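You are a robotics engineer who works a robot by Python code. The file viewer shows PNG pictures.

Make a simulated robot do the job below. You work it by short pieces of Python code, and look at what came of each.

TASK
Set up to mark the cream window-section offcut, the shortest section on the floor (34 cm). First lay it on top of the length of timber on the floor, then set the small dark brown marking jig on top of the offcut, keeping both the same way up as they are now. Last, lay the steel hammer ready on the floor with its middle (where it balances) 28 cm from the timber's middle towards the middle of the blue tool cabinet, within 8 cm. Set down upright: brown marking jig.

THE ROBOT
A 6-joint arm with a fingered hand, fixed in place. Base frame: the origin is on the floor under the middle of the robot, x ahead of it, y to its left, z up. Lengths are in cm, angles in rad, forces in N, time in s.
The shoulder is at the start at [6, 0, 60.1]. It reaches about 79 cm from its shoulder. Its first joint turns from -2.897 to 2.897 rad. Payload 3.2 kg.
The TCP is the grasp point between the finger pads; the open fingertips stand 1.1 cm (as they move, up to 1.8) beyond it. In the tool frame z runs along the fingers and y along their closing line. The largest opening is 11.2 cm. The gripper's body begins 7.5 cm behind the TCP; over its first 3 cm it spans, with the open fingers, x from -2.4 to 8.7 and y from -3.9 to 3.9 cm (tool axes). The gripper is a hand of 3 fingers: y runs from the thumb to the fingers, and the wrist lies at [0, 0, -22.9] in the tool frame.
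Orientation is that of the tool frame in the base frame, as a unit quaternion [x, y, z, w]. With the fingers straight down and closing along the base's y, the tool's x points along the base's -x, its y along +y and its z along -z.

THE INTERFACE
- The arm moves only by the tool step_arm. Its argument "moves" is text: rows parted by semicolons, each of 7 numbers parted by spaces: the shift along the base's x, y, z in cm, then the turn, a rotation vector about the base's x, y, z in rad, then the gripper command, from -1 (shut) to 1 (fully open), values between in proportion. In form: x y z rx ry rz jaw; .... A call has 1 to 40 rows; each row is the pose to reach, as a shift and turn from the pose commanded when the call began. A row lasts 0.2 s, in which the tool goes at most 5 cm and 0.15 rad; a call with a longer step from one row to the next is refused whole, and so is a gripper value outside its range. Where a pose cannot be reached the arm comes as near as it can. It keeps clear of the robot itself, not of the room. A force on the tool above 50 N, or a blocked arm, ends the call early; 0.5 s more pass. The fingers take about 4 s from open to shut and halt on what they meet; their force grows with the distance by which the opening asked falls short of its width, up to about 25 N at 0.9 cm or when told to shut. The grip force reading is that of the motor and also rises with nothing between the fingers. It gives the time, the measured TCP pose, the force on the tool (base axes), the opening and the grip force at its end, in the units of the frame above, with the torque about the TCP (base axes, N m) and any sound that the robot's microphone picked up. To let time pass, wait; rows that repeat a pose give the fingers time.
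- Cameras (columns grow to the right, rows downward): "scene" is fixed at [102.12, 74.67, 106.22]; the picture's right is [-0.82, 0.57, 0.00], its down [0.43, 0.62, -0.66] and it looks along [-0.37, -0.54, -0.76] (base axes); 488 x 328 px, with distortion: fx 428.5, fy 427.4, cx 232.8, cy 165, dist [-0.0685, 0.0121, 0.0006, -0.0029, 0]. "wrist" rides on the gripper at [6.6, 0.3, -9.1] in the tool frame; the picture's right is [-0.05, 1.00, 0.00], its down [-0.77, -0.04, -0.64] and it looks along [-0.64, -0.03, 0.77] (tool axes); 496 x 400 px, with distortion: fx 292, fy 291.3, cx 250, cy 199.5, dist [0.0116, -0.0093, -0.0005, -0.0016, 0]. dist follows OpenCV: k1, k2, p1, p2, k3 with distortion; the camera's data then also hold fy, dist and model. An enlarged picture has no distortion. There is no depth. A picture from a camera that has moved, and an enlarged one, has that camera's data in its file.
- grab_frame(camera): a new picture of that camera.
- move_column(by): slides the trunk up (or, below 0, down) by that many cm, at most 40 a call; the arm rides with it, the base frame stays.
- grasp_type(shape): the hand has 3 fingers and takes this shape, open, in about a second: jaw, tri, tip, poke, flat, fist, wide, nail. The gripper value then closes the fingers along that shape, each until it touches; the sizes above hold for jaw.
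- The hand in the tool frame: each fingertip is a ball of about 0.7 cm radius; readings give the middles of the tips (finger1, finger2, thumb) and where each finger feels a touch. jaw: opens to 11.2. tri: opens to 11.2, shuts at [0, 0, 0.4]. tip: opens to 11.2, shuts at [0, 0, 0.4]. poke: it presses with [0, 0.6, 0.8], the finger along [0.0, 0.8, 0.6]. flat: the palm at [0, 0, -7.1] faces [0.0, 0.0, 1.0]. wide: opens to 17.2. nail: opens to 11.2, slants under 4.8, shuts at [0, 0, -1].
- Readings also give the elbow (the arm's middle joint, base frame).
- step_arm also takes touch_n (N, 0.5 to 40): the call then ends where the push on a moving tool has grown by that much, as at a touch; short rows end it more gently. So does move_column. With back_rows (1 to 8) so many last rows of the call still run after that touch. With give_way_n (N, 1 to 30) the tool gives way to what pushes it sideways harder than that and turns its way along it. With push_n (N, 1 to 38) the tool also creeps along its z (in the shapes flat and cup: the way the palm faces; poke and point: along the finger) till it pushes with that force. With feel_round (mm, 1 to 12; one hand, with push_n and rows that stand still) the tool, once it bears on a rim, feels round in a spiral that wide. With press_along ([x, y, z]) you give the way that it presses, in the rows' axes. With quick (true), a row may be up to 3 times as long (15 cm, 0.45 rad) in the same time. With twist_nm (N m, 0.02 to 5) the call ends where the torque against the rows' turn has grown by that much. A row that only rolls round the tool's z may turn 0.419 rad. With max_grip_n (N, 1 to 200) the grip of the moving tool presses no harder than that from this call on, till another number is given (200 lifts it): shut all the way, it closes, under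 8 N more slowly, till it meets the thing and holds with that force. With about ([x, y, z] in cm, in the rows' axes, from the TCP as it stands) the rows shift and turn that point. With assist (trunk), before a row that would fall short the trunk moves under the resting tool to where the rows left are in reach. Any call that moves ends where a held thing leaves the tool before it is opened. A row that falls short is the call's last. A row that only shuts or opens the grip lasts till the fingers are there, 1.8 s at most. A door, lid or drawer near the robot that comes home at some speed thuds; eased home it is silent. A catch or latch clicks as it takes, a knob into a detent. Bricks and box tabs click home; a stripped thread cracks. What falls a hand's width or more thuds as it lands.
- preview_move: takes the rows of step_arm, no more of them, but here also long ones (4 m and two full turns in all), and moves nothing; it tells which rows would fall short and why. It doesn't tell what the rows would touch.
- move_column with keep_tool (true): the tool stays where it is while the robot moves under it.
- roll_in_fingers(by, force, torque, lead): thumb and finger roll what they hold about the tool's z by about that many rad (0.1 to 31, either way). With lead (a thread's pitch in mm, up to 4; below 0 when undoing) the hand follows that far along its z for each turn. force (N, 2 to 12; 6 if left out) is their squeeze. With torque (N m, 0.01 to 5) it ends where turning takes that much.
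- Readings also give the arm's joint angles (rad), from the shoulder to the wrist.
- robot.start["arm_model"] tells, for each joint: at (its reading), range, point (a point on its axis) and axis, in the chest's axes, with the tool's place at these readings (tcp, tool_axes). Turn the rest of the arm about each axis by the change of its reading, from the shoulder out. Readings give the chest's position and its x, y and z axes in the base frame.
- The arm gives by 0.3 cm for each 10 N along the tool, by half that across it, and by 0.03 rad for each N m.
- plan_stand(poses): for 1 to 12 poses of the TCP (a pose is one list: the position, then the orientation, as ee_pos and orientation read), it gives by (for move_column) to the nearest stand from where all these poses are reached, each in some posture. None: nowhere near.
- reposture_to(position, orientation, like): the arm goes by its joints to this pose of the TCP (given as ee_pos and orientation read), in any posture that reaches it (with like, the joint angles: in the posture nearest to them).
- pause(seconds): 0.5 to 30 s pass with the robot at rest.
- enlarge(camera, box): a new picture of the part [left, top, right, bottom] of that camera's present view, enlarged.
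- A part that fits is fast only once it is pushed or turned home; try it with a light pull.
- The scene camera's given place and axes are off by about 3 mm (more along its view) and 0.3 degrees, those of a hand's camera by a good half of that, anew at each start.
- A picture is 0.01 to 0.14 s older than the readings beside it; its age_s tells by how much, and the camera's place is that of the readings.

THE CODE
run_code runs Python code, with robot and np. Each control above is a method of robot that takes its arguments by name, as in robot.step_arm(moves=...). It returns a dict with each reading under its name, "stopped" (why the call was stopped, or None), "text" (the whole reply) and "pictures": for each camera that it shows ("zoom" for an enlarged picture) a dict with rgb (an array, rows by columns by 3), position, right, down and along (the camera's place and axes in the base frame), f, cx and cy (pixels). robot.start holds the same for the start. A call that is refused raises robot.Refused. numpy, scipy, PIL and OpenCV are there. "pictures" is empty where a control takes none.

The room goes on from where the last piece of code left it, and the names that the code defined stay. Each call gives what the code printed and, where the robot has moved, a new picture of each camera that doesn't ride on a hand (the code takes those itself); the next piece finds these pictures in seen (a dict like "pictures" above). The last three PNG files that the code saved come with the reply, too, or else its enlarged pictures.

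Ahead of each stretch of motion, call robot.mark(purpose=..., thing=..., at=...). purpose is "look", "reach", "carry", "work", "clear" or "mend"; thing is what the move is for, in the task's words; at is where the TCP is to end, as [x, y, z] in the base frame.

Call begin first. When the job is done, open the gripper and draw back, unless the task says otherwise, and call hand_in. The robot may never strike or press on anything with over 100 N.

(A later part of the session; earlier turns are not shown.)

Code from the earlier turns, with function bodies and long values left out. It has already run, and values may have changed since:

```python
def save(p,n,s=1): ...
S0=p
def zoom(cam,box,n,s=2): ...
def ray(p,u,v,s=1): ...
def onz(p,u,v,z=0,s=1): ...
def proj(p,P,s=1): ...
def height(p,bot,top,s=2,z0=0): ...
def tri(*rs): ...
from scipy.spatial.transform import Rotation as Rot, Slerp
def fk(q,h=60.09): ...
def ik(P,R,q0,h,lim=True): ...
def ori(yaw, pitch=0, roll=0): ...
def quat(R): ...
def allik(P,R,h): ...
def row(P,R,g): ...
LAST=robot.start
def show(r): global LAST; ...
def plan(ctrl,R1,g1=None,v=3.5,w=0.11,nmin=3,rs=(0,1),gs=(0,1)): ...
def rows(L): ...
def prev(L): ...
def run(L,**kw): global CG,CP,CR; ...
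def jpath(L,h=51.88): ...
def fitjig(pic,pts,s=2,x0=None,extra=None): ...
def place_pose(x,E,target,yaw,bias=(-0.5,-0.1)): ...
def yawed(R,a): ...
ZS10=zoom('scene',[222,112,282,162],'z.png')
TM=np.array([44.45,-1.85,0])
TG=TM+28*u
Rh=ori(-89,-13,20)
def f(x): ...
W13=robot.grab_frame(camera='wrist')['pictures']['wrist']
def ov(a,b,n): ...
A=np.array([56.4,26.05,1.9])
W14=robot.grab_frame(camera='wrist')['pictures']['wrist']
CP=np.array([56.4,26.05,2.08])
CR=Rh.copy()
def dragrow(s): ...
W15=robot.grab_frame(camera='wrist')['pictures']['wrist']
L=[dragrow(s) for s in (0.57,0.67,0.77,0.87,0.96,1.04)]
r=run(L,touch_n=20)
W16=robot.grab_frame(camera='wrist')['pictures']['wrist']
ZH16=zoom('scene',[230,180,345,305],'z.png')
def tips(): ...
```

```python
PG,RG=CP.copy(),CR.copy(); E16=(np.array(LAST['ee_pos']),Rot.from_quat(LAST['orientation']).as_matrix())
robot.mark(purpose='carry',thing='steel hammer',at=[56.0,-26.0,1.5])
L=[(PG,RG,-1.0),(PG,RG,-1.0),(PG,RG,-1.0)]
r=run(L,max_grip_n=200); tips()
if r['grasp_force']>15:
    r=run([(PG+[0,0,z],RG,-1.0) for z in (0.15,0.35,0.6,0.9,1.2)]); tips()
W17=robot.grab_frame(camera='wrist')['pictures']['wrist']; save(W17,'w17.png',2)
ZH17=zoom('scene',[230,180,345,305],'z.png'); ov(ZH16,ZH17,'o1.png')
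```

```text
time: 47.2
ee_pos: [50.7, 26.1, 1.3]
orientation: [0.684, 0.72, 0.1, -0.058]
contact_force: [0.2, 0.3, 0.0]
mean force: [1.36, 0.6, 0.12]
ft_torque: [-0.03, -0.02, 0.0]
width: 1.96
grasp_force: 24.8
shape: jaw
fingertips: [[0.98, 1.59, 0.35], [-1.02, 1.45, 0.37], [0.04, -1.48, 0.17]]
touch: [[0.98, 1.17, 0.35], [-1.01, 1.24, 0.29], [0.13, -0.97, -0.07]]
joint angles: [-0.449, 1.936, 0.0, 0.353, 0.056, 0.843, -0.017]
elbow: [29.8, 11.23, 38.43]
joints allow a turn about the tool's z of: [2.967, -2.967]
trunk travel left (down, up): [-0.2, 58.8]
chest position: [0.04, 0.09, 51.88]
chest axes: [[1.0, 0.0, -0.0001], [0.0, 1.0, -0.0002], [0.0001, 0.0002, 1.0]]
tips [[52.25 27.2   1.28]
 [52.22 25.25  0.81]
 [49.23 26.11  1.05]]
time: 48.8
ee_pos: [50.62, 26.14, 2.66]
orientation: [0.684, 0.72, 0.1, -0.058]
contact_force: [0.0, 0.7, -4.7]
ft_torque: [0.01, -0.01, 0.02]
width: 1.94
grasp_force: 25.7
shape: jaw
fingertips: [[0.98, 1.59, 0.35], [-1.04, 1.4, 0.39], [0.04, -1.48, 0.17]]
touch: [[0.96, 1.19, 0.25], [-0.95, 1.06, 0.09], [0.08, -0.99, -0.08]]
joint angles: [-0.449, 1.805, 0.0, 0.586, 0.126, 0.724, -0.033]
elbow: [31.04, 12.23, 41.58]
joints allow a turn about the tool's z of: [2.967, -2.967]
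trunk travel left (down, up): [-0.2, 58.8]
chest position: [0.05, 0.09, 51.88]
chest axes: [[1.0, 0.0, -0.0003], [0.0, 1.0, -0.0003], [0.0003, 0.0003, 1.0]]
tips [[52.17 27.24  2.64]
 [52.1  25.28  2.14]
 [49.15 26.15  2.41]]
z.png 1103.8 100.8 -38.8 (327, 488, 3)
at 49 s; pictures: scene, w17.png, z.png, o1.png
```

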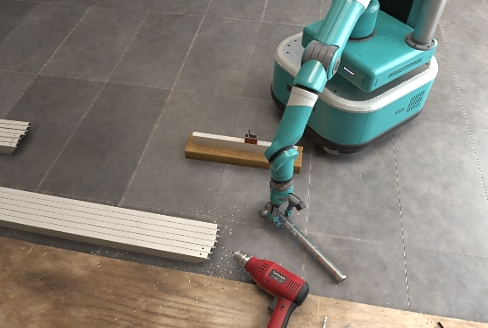

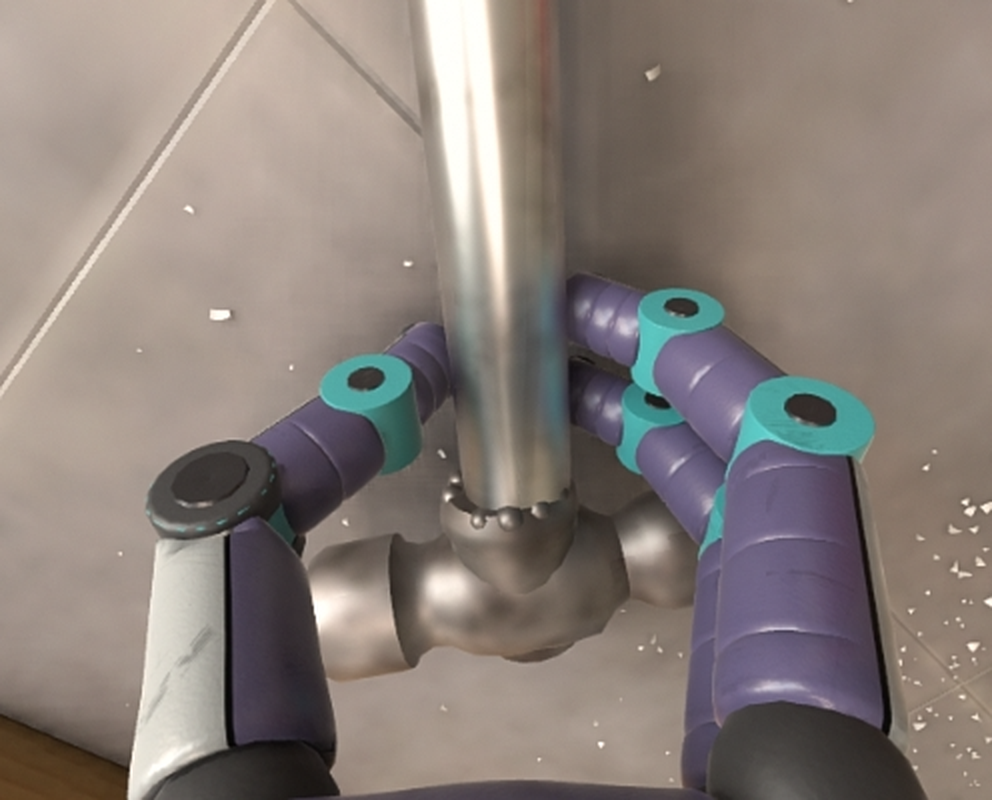

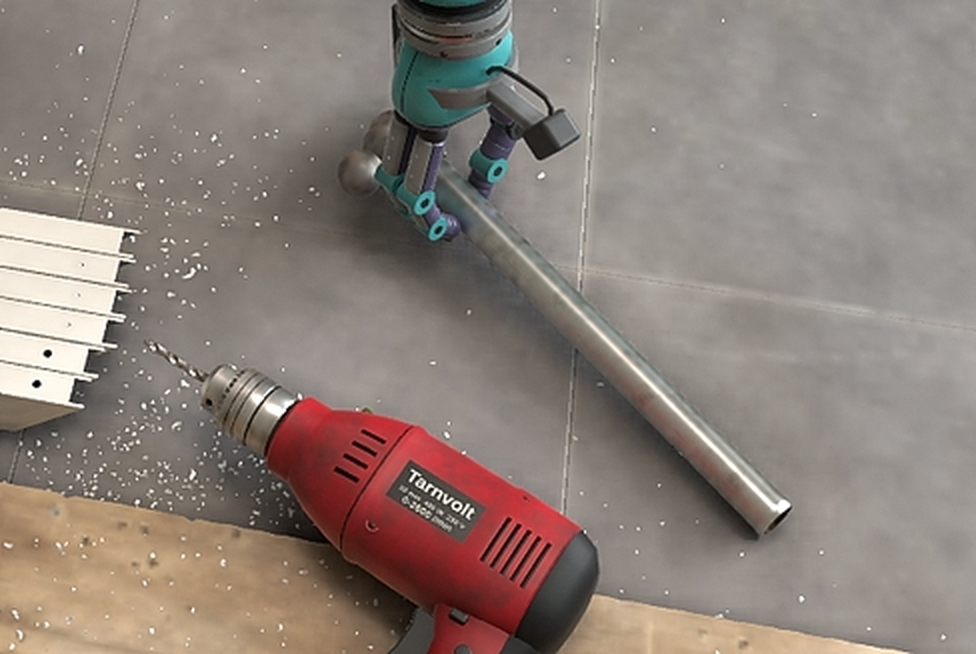

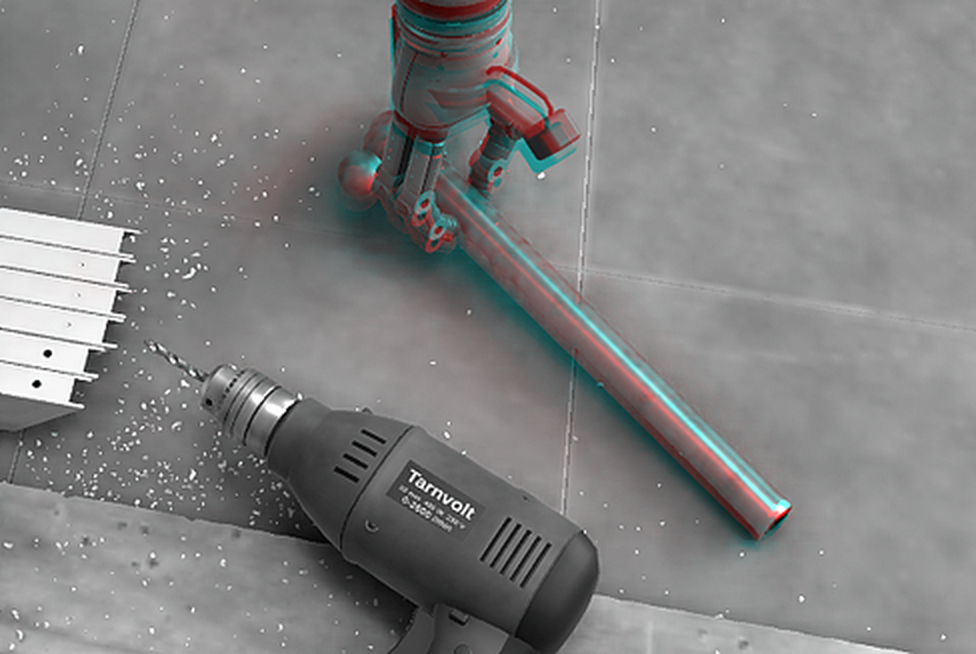

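```python
Rq=ori(0,-16,11.5); az=np.degrees(np.arctan2(Rq[1,2],Rq[0,2])); yaw=-27-az+8; Rq=ori(yaw,-16,11.5); print(yaw,Rq[:,2])
ur=TG-[6,0,0]; ur/=np.linalg.norm(ur)
for rho in np.arange(58.3,50,-0.1):
    PQ=np.array([6,0,1.65])+rho*ur
    if np.linalg.norm(PQ-22.87*Rq[:,2]-[6,0,51.88])<55.9: break
print(PQ,rho)
pre=PQ+[0,0,2.2]
L=plan([CP+[0,0,12],CP+[5,-6,16],[68,5,13],[64,-20,18],pre+[0,0,14],pre],Rq,v=3.6,w=0.09,rs=(0.14,0.86)); prev(L+[(PQ,Rq,-1)])
hd=np.array([-0.06,1,0]); loc={k:RG.T@np.array(v) for k,v in dict(end=24*hd+[0,0,-0.8],face=[-4.5,-5.5,0.4],ball=[5,-4.7,0.4]).items()}
q=np.array(LAST['joint angles'])
for P,R,g in L:
    q,e=ik(np.array(P),R,q,51.88); print(P,*[P+R@v for v in loc.values()],q[3:],round(e,2))
```

```text
-164.18993680621983 [ 0.32 -0.11 -0.94]
[ 55.48 -25.15   1.65] 55.49999999999996
34 rows: every row is in reach
fingertips at the last pose, as now bent (base frame): [[56.9, -26.3, 1.9], [55.0, -26.8, 1.4], [55.1, -23.8, 1.3]]
[50.79 26.04  3.19] [49.35 50.04  2.39] [46.29 20.54  3.59] [55.79 21.34  3.59] [ 0.61  0.13  0.73 -0.04] 0.0
[50.82 26.    4.11] [49.38 50.    3.31] [46.32 20.5   4.51] [55.82 21.3   4.51] [ 0.69  0.15  0.7  -0.05] 0.0
[50.91 25.9   5.21] [49.47 49.9   4.41] [46.41 20.4   5.61] [55.91 21.2   5.61] [ 0.76  0.17  0.68 -0.06] 0.0
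[51.07 25.71  6.44] [49.63 49.71  5.64] [46.57 20.21  6.84] [56.07 21.01  6.84] [ 0.82  0.18  0.67 -0.07] 0.0
[51.33 25.38  7.73] [49.89 49.38  6.93] [46.83 19.88  8.13] [56.33 20.68  8.13] [ 0.88  0.18  0.66 -0.08] 0.0
[51.71 24.87  9.02] [50.27 48.87  8.22] [47.21 19.37  9.42] [56.71 20.17  9.42] [ 0.92  0.18  0.67 -0.1 ] 0.0
[52.25 24.14 10.26] [50.81 48.14  9.46] [47.75 18.64 10.66] [57.25 19.44 10.66] [ 0.95  0.18  0.68 -0.11] 0.0
[52.93 23.15 11.41] [52.89 47.19 10.56] [48.12 17.92 11.79] [57.65 18.17 11.85] [ 1.    0.18  0.65 -0.07] 0.0
[53.77 21.85 12.43] [55.23 45.84 11.53] [48.63 16.93 12.78] [58.16 16.59 12.91] [ 1.04  0.18  0.63 -0.02] 0.0
[54.73 20.22 13.29] [57.77 44.06 12.36] [49.28 15.64 13.62] [58.77 14.68 13.82] [1.07 0.17 0.61 0.03] 0.0
[55.79 18.23 14.01] [60.46 41.81 13.05] [50.04 14.04 14.29] [59.43 12.42 14.58] [1.09 0.16 0.6  0.07] 0.0
[56.9  15.88 14.57] [63.24 39.06 13.61] [50.86 12.11 14.82] [60.12  9.83 15.19] [1.1  0.14 0.59 0.12] 0.0
[58.   13.18 15.  ] [66.03 35.84 14.04] [51.71  9.87 15.2 ] [60.76  6.92 15.66] [1.1  0.13 0.59 0.15] 0.0
[59.03 10.17 15.32] [68.74 32.16 14.38] [52.51  7.34 15.47] [61.31  3.72 16.01] [1.1  0.12 0.58 0.19] 0.0
[59.94  6.9  15.54] [71.3  28.09 14.65] [53.22  4.57 15.64] [61.72  0.3  16.28] [1.09 0.1  0.58 0.21] 0.0
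[60.67  3.45 15.7 ] [73.62 23.7  14.86] [53.78  1.64 15.74] [61.92 -3.27 16.46] [1.08 0.09 0.57 0.24] 0.0
[61.17 -0.11 15.79] [75.65 19.08 15.03] [54.17 -1.39 15.78] [61.9  -6.9  16.58] [1.06 0.08 0.57 0.26] 0.0
[61.43 -3.68 15.83] [77.34 14.35 15.16] [54.35 -4.42 15.75] [ 61.63 -10.5   16.64] [1.05 0.07 0.56 0.29] 0.0
[61.43 -7.16 15.8 ] [78.67  9.61 15.23] [54.32 -7.35 15.66] [ 61.11 -13.97  16.63] [1.04 0.07 0.56 0.31] 0.0
[ 61.2  -10.45  15.69] [79.65  4.98 15.24] [ 54.09 -10.11  15.49] [ 60.36 -17.22  16.53] [1.03 0.06 0.54 0.34] 0.0
[ 60.76 -13.47  15.48] [80.29  0.57 15.15] [ 53.7  -12.62  15.21] [ 59.42 -20.16  16.32] [1.03 0.05 0.53 0.37] 0.0
[ 60.16 -16.16  15.13] [80.64 -3.55 14.94] [ 53.18 -14.81  14.8 ] [ 58.34 -22.74  15.98] [1.02 0.05 0.51 0.41] 0.0
[ 59.46 -18.47  14.62] [80.76 -7.29 14.58] [ 52.59 -16.65  14.23] [ 57.19 -24.91  15.47] [1.02 0.05 0.48 0.46] 0.0
[ 58.71 -20.39  13.94] [ 80.69 -10.62  14.04] [ 51.98 -18.11  13.5 ] [ 56.01 -26.65  14.78] [1.03 0.04 0.45 0.51] 0.0
[ 57.96 -21.91  13.08] [ 80.51 -13.53  13.32] [ 51.39 -19.22  12.58] [ 54.88 -27.99  13.91] [1.03 0.03 0.41 0.57] 0.0
[ 57.28 -23.06  12.04] [ 80.28 -16.    12.43] [ 50.88 -20.    11.49] [ 53.85 -28.96  12.86] [1.02 0.01 0.38 0.64] 0.0
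[ 56.7  -23.89  10.86] [ 79.69 -16.83  11.24] [ 50.29 -20.83  10.31] [ 53.26 -29.79  11.68] [1.   0.04 0.37 0.6 ] 0.0
[ 56.23 -24.45   9.56] [ 79.23 -17.4    9.95] [ 49.83 -21.39   9.02] [ 52.79 -30.35  10.39] [0.96 0.06 0.37 0.57] 0.0
[ 55.89 -24.81   8.22] [ 78.88 -17.75   8.61] [ 49.49 -21.74   7.68] [ 52.45 -30.7    9.04] [0.92 0.07 0.37 0.55] 0.0
[ 55.67 -25.     6.9 ] [ 78.66 -17.95   7.29] [ 49.26 -21.94   6.36] [ 52.23 -30.9    7.72] [0.87 0.07 0.37 0.54] 0.0
[ 55.54 -25.1    5.68] [ 78.54 -18.04   6.07] [ 49.14 -22.04   5.13] [ 52.1 -31.    6.5] [0.81 0.07 0.39 0.53] 0.0
[ 55.49 -25.14   4.64] [ 78.48 -18.08   5.02] [ 49.09 -22.08   4.09] [ 52.05 -31.04   5.46] [0.74 0.06 0.4  0.53] 0.0
[ 55.48 -25.15   3.85] [ 78.47 -18.09   4.24] [ 49.07 -22.09   3.3 ] [ 52.04 -31.04   4.67] [0.69 0.04 0.42 0.54] 0.0
at 49 s; pictures: scene
```

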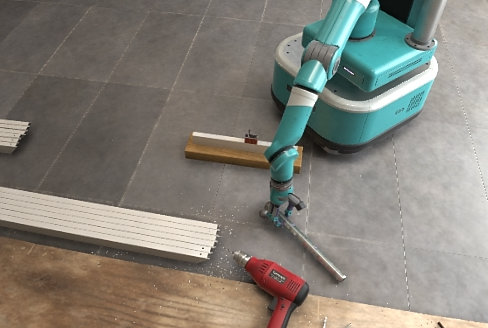

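```python
Rsh=Rot.from_euler('z',-1.0,degrees=True).as_matrix()
PQ=np.array([6,0,0])+Rsh@(PQ-[6,0,0]); Rq=Rsh@Rq; pre=PQ+[0,0,2.2]
L=plan([CP+[0,0,12],CP+[5,-6,15],[68,5,12],[64,-21,17],pre+[0,-1,13],pre],Rq,v=3.6,w=0.09,rs=(0.14,0.86)); prev(L+[(PQ,Rq,-1)])
robot.mark(purpose='carry',thing='steel hammer',at=[float(x) for x in PQ])
r=run(L); tips()
W18=robot.grab_frame(camera='wrist')['pictures']['wrist']; save(W18,'w18.png',2)
ZH18=zoom('scene',[110,70,280,184],'z.png')
```

```text
35 rows: every row is in reach
fingertips at the last pose, as now bent (base frame): [[56.5, -27.2, 1.9], [54.6, -27.6, 1.4], [54.7, -24.7, 1.3]]
time: 55.8
ee_pos: [55.03, -25.97, 3.96]
orientation: [0.976, 0.14, 0.149, 0.081]
contact_force: [-0.2, 0.3, -5.7]
ft_torque: [0.01, 0.02, 0.04]
width: 1.89
grasp_force: 25.6
shape: jaw
fingertips: [[1.05, 1.55, 0.31], [-1.04, 1.4, 0.39], [0.04, -1.48, 0.17]]
touch: [[1.07, 1.22, 0.3], [-0.86, 1.03, 0.16], [0.12, -0.96, 0.06]]
joint angles: [0.508, 1.747, 0.0, 0.695, 0.037, 0.421, 0.543]
elbow: [30.84, -14.33, 43.3]
joints allow a turn about the tool's z of: [2.443, -3.491]
trunk travel left (down, up): [-0.2, 58.8]
chest position: [0.06, 0.07, 51.88]
chest axes: [[1.0, 0.0, -0.0005], [0.0, 1.0, 0.0002], [0.0005, -0.0002, 1.0]]
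tips [[ 56.48 -27.16   4.26]
 [ 54.55 -27.65   3.59]
 [ 54.75 -24.58   3.52]]
z.png 1219.3 351.9 273.1 (327, 488, 3)
at 56 s; pictures: scene, w18.png, z.png
```

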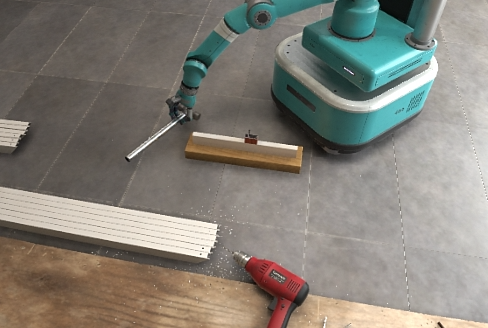

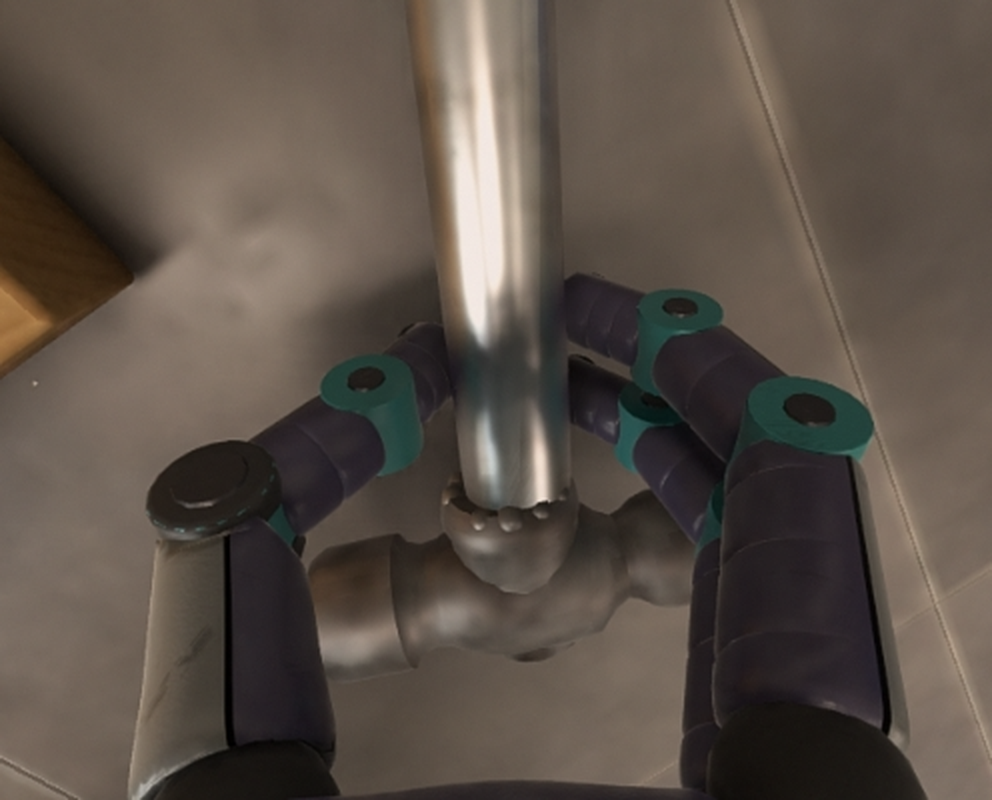

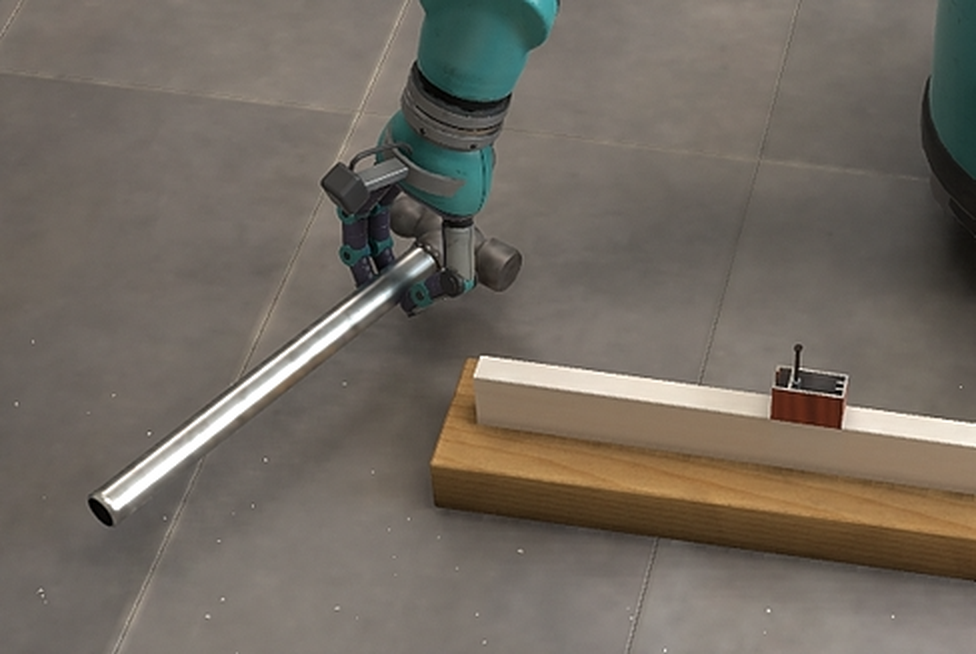

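```python
L=[(np.array([PQ[0],PQ[1],z]),Rq,-1.0) for z in (3.35,2.85,2.45,2.15,1.95,1.8,1.65,1.55)]
r=run(L,touch_n=6); tips()
W19=robot.grab_frame(camera='wrist')['pictures']['wrist']; save(W19,'w19.png',2)
ZH19=zoom('scene',[115,90,225,170],'z.png')
```

```text
time: 58.5
ee_pos: [54.83, -26.05, 1.6]
orientation: [0.976, 0.139, 0.149, 0.081]
contact_force: [0.4, 0.7, -5.1]
ft_torque: [0.01, 0.03, -0.04]
width: 1.78
grasp_force: 25.5
shape: jaw
fingertips: [[1.05, 1.55, 0.31], [-1.04, 1.4, 0.39], [0.02, -1.39, 0.33]]
touch: [[1.01, 1.07, 0.32], [-0.89, 0.97, 0.17], [0.11, -0.96, 0.13]]
joint angles: [0.51, 1.892, 0.0, 0.468, -0.012, 0.517, 0.546]
elbow: [29.67, -13.27, 39.39]
joints allow a turn about the tool's z of: [2.443, -3.491]
trunk travel left (down, up): [-0.2, 58.8]
chest position: [0.06, 0.07, 51.88]
chest axes: [[1.0, 0.0, -0.0004], [0.0, 1.0, 0.0002], [0.0004, -0.0002, 1.0]]
tips [[ 56.27 -27.25   1.9 ]
 [ 54.34 -27.73   1.23]
 [ 54.61 -24.76   1.02]]
z.png 1738.6 499.7 307.1 (327, 488, 3)
at 59 s; pictures: scene, w19.png, z.png
```

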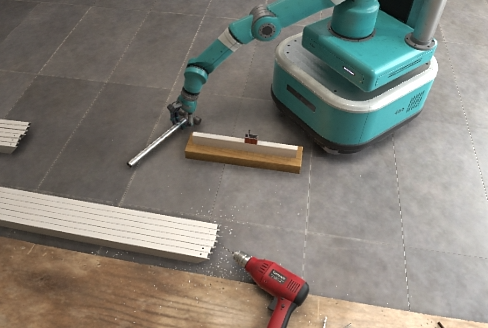

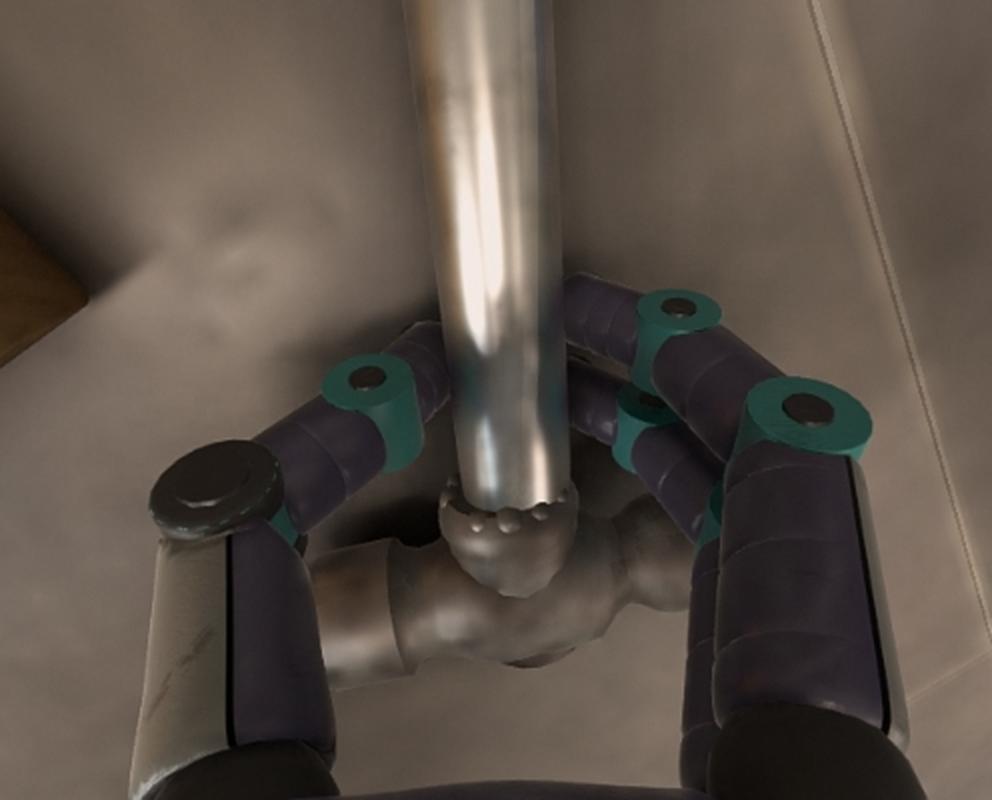

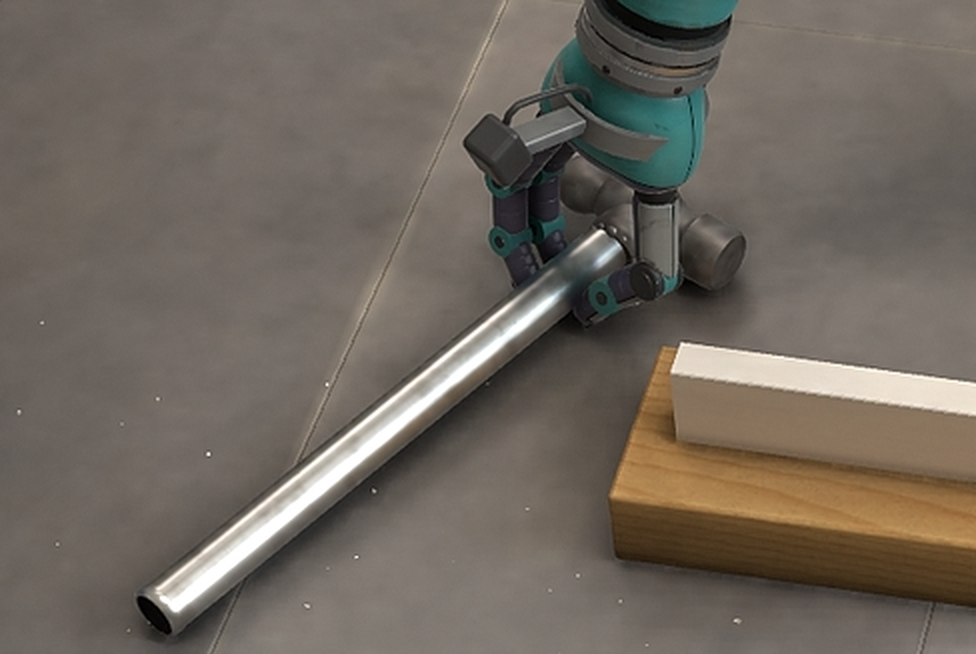

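```python
p0=np.array([PQ[0],PQ[1],1.42])
r=run([(p0,Rq,-1.0),(p0,Rq,-0.7),(p0+[0,0,0.05],Rq,-0.62),(p0+[0,0,0.12],Rq,-0.54),(p0+[0,0,0.25],Rq,-0.46)],max_grip_n=3); tips()
W20=robot.grab_frame(camera='wrist')['pictures']['wrist']; save(W20,'w20.png',2)
ZH20=zoom('scene',[115,90,225,170],'z.png')
```

```text
time: 60.7
ee_pos: [54.92, -25.92, 1.7]
orientation: [0.975, 0.14, 0.149, 0.081]
contact_force: [0.2, 0.3, 0.2]
ft_torque: [-0.01, 0.04, 0.0]
width: 3.14
grasp_force: 0.1
shape: jaw
fingertips: [[0.98, 2.09, 0.39], [-1.01, 2.24, 0.33], [0.07, -2.18, 0.32]]
joint angles: [0.508, 1.885, 0.0, 0.48, -0.01, 0.51, 0.548]
elbow: [29.86, -13.07, 39.43]
joints allow a turn about the tool's z of: [2.443, -3.491]
trunk travel left (down, up): [-0.2, 58.8]
chest position: [0.04, 0.08, 51.88]
chest axes: [[1.0, 0.0, 0.0], [0.0, 1.0, 0.0], [0.0, 0.0, 1.0]]
tips [[ 56.46 -27.65   2.01]
 [ 54.66 -28.38   1.57]
 [ 54.54 -23.87   0.98]]
z.png 1738.6 499.7 307.1 (327, 488, 3)
at 61 s; pictures: scene, w20.png, z.png
```

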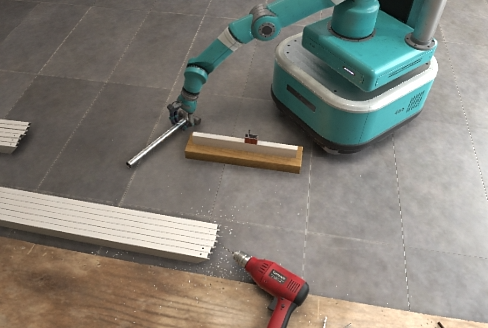

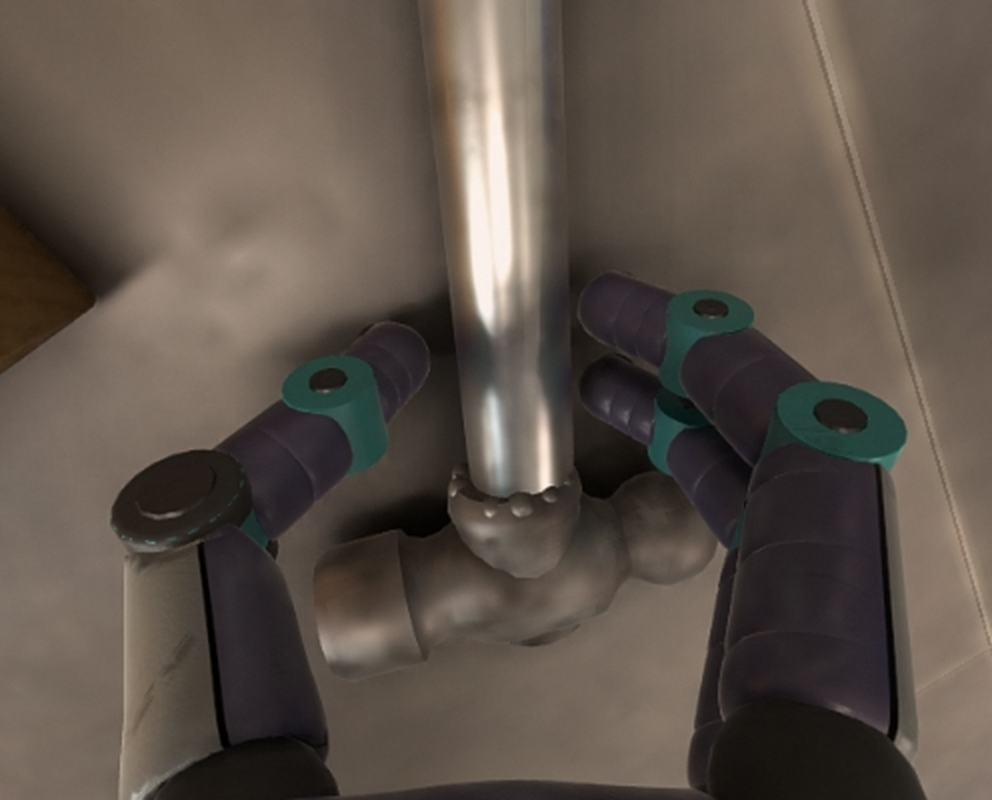

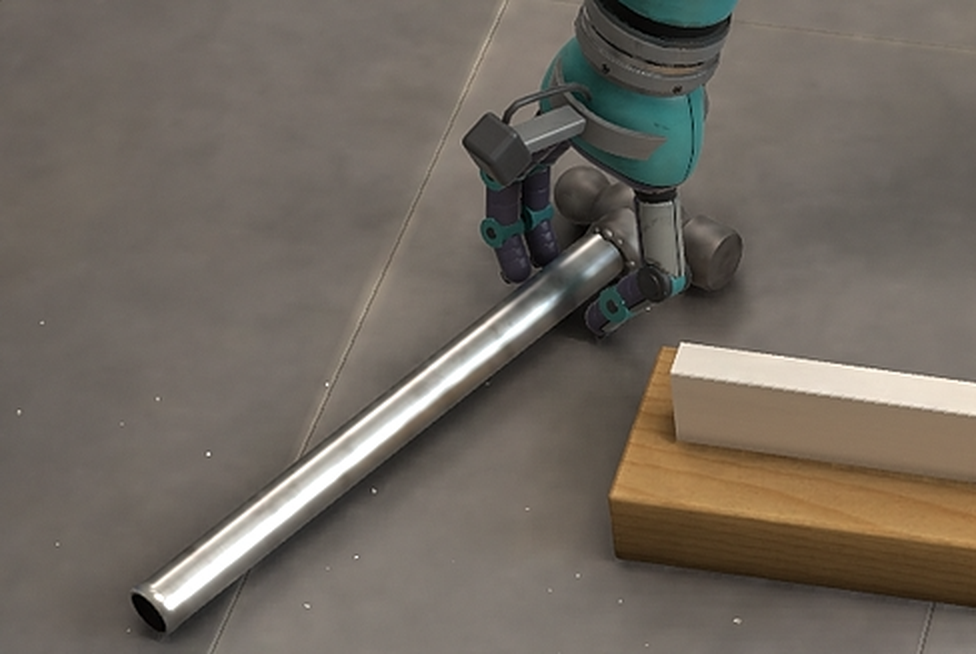

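```python
p0=CP.copy(); END=p0+[-6,-2,22]
robot.mark(purpose='clear',thing='steel hammer',at=[float(x) for x in END])
L=plan([p0+[0,-0.3,8],p0+[-1,-0.5,15],END],Rq,1.0,v=2.5,nmin=14); prev(L)
r=run(L,max_grip_n=200)
W21=robot.grab_frame(camera='wrist')['pictures']['wrist']; save(W21,'w21.png',2)
ZF=zoom('scene',[115,75,315,209],'z.png')
ZF2=zoom('scene',[222,112,282,162],'z2.png')
print(np.abs(ZF2['rgb'][190:].astype(float)-ZS10['rgb'][190:]).mean())
```

```text
14 rows: every row is in reach
fingertips at the last pose, as now bent (base frame): [[50.6, -29.7, 24.1], [48.8, -30.4, 23.5], [48.6, -25.9, 23.0]]
time: 63.9
ee_pos: [49.08, -27.99, 23.77]
orientation: [0.975, 0.14, 0.15, 0.082]
contact_force: [-0.3, -0.9, 0.0]
ft_torque: [0.01, -0.01, 0.02]
width: 11.15
grasp_force: 0.0
shape: jaw
fingertips: [[0.91, 6.31, 0.37], [-0.99, 6.24, 0.45], [-0.1, -6.35, 0.36]]
joint angles: [0.614, 0.991, 0.0, 1.564, 0.255, 0.309, 0.286]
elbow: [27.58, -15.42, 65.27]
joints allow a turn about the tool's z of: [2.793, -3.316]
trunk travel left (down, up): [-0.2, 58.8]
chest position: [0.04, 0.08, 51.88]
chest axes: [[1.0, 0.0, 0.0], [0.0, 1.0, 0.0], [0.0, 0.0, 1.0]]
z.png 1037.7 286.9 220.1 (327, 488, 3)
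z2.png 2790.3 118.2 346.9 (327, 488, 3)
11.182426907582466
at 64 s; pictures: scene, w21.png, z.png, z2.png
```

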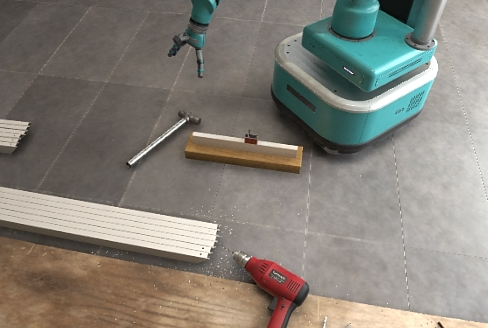

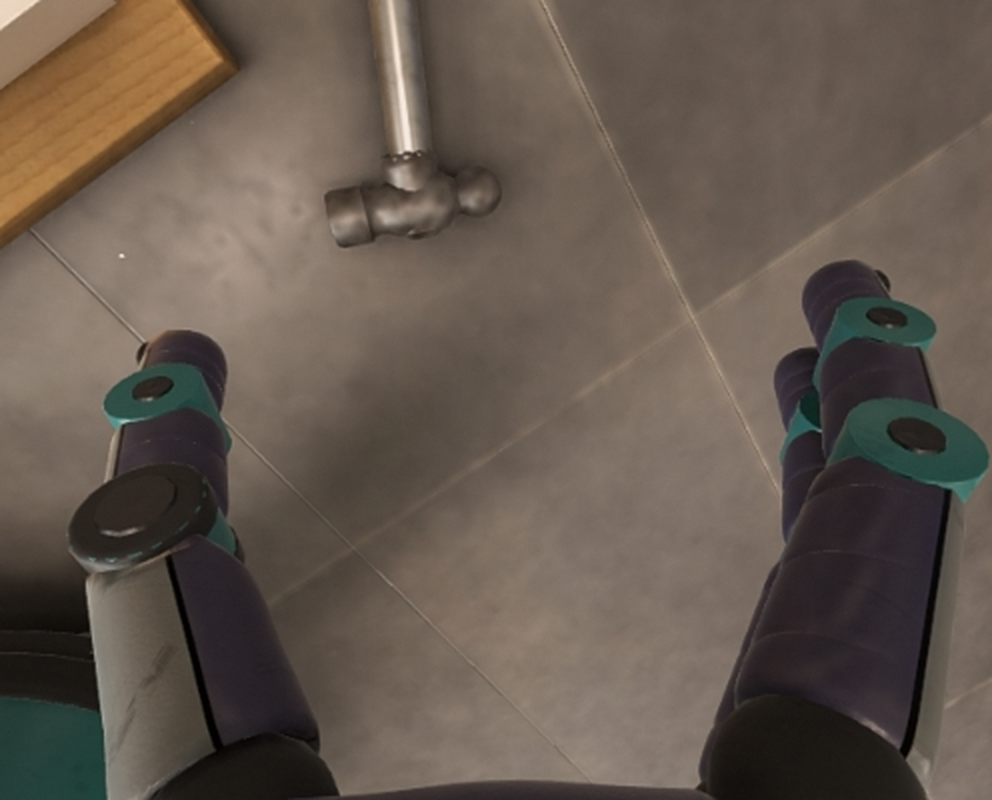

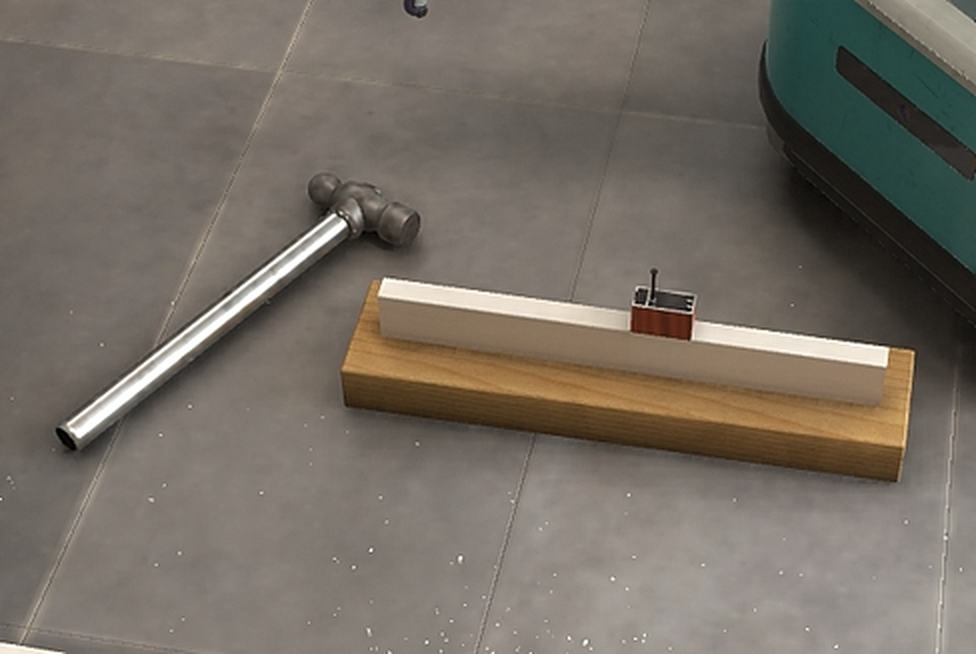

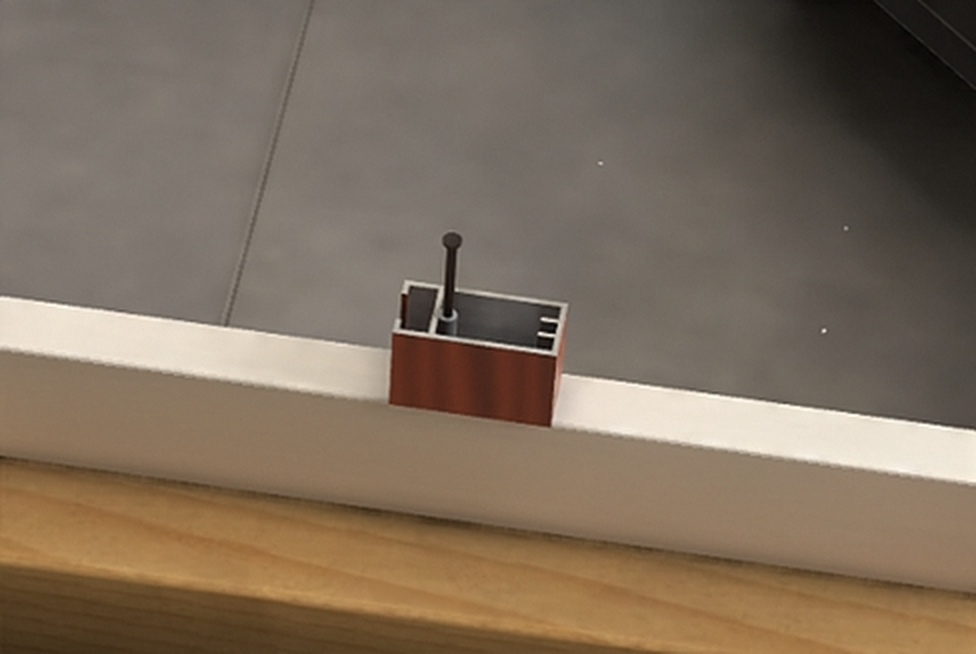

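```python
hh=onz(W21,412,205,1.7,2); h2=onz(W21,393,5,1.5,2); dd=(h2-hh)/np.linalg.norm(h2-hh); com=hh+5.3*dd
print(hh,com,'from timber',np.linalg.norm((com-TM)[:2]),'off target',np.linalg.norm((com-TG)[:2]))
ov(S0,robot.grab_frame(camera='scene')['pictures']['scene'],'o1.png')
```

```text
[ 50.17 -27.27   1.7 ] [ 55.3  -25.96   1.58] from timber 26.441975556559324 off target 2.6617600798030225
at 64 s; pictures: o1.png
```

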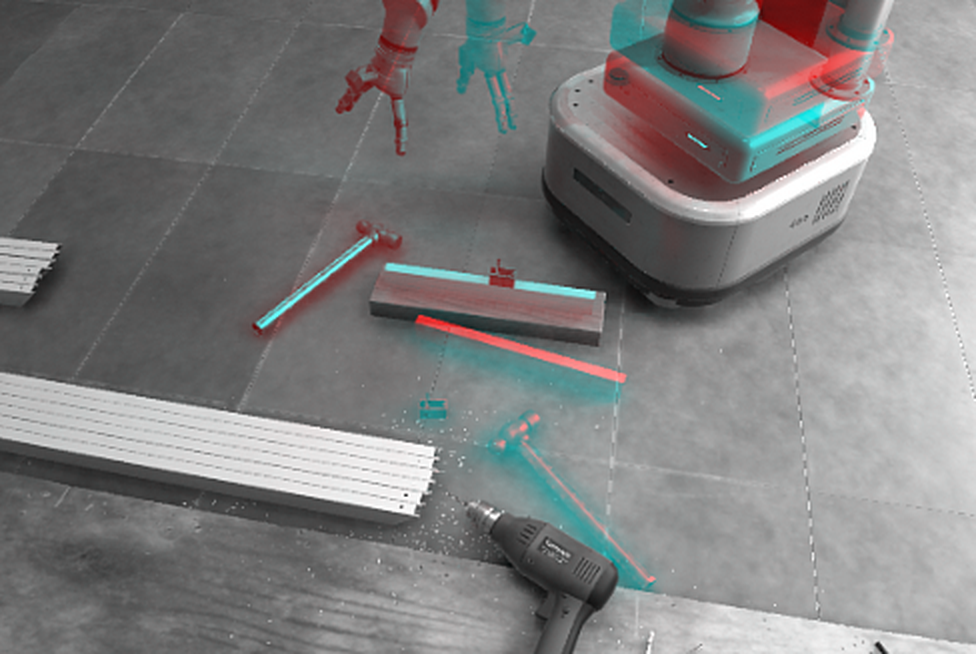

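Request:
hand_in()

```text
Handed in.
```

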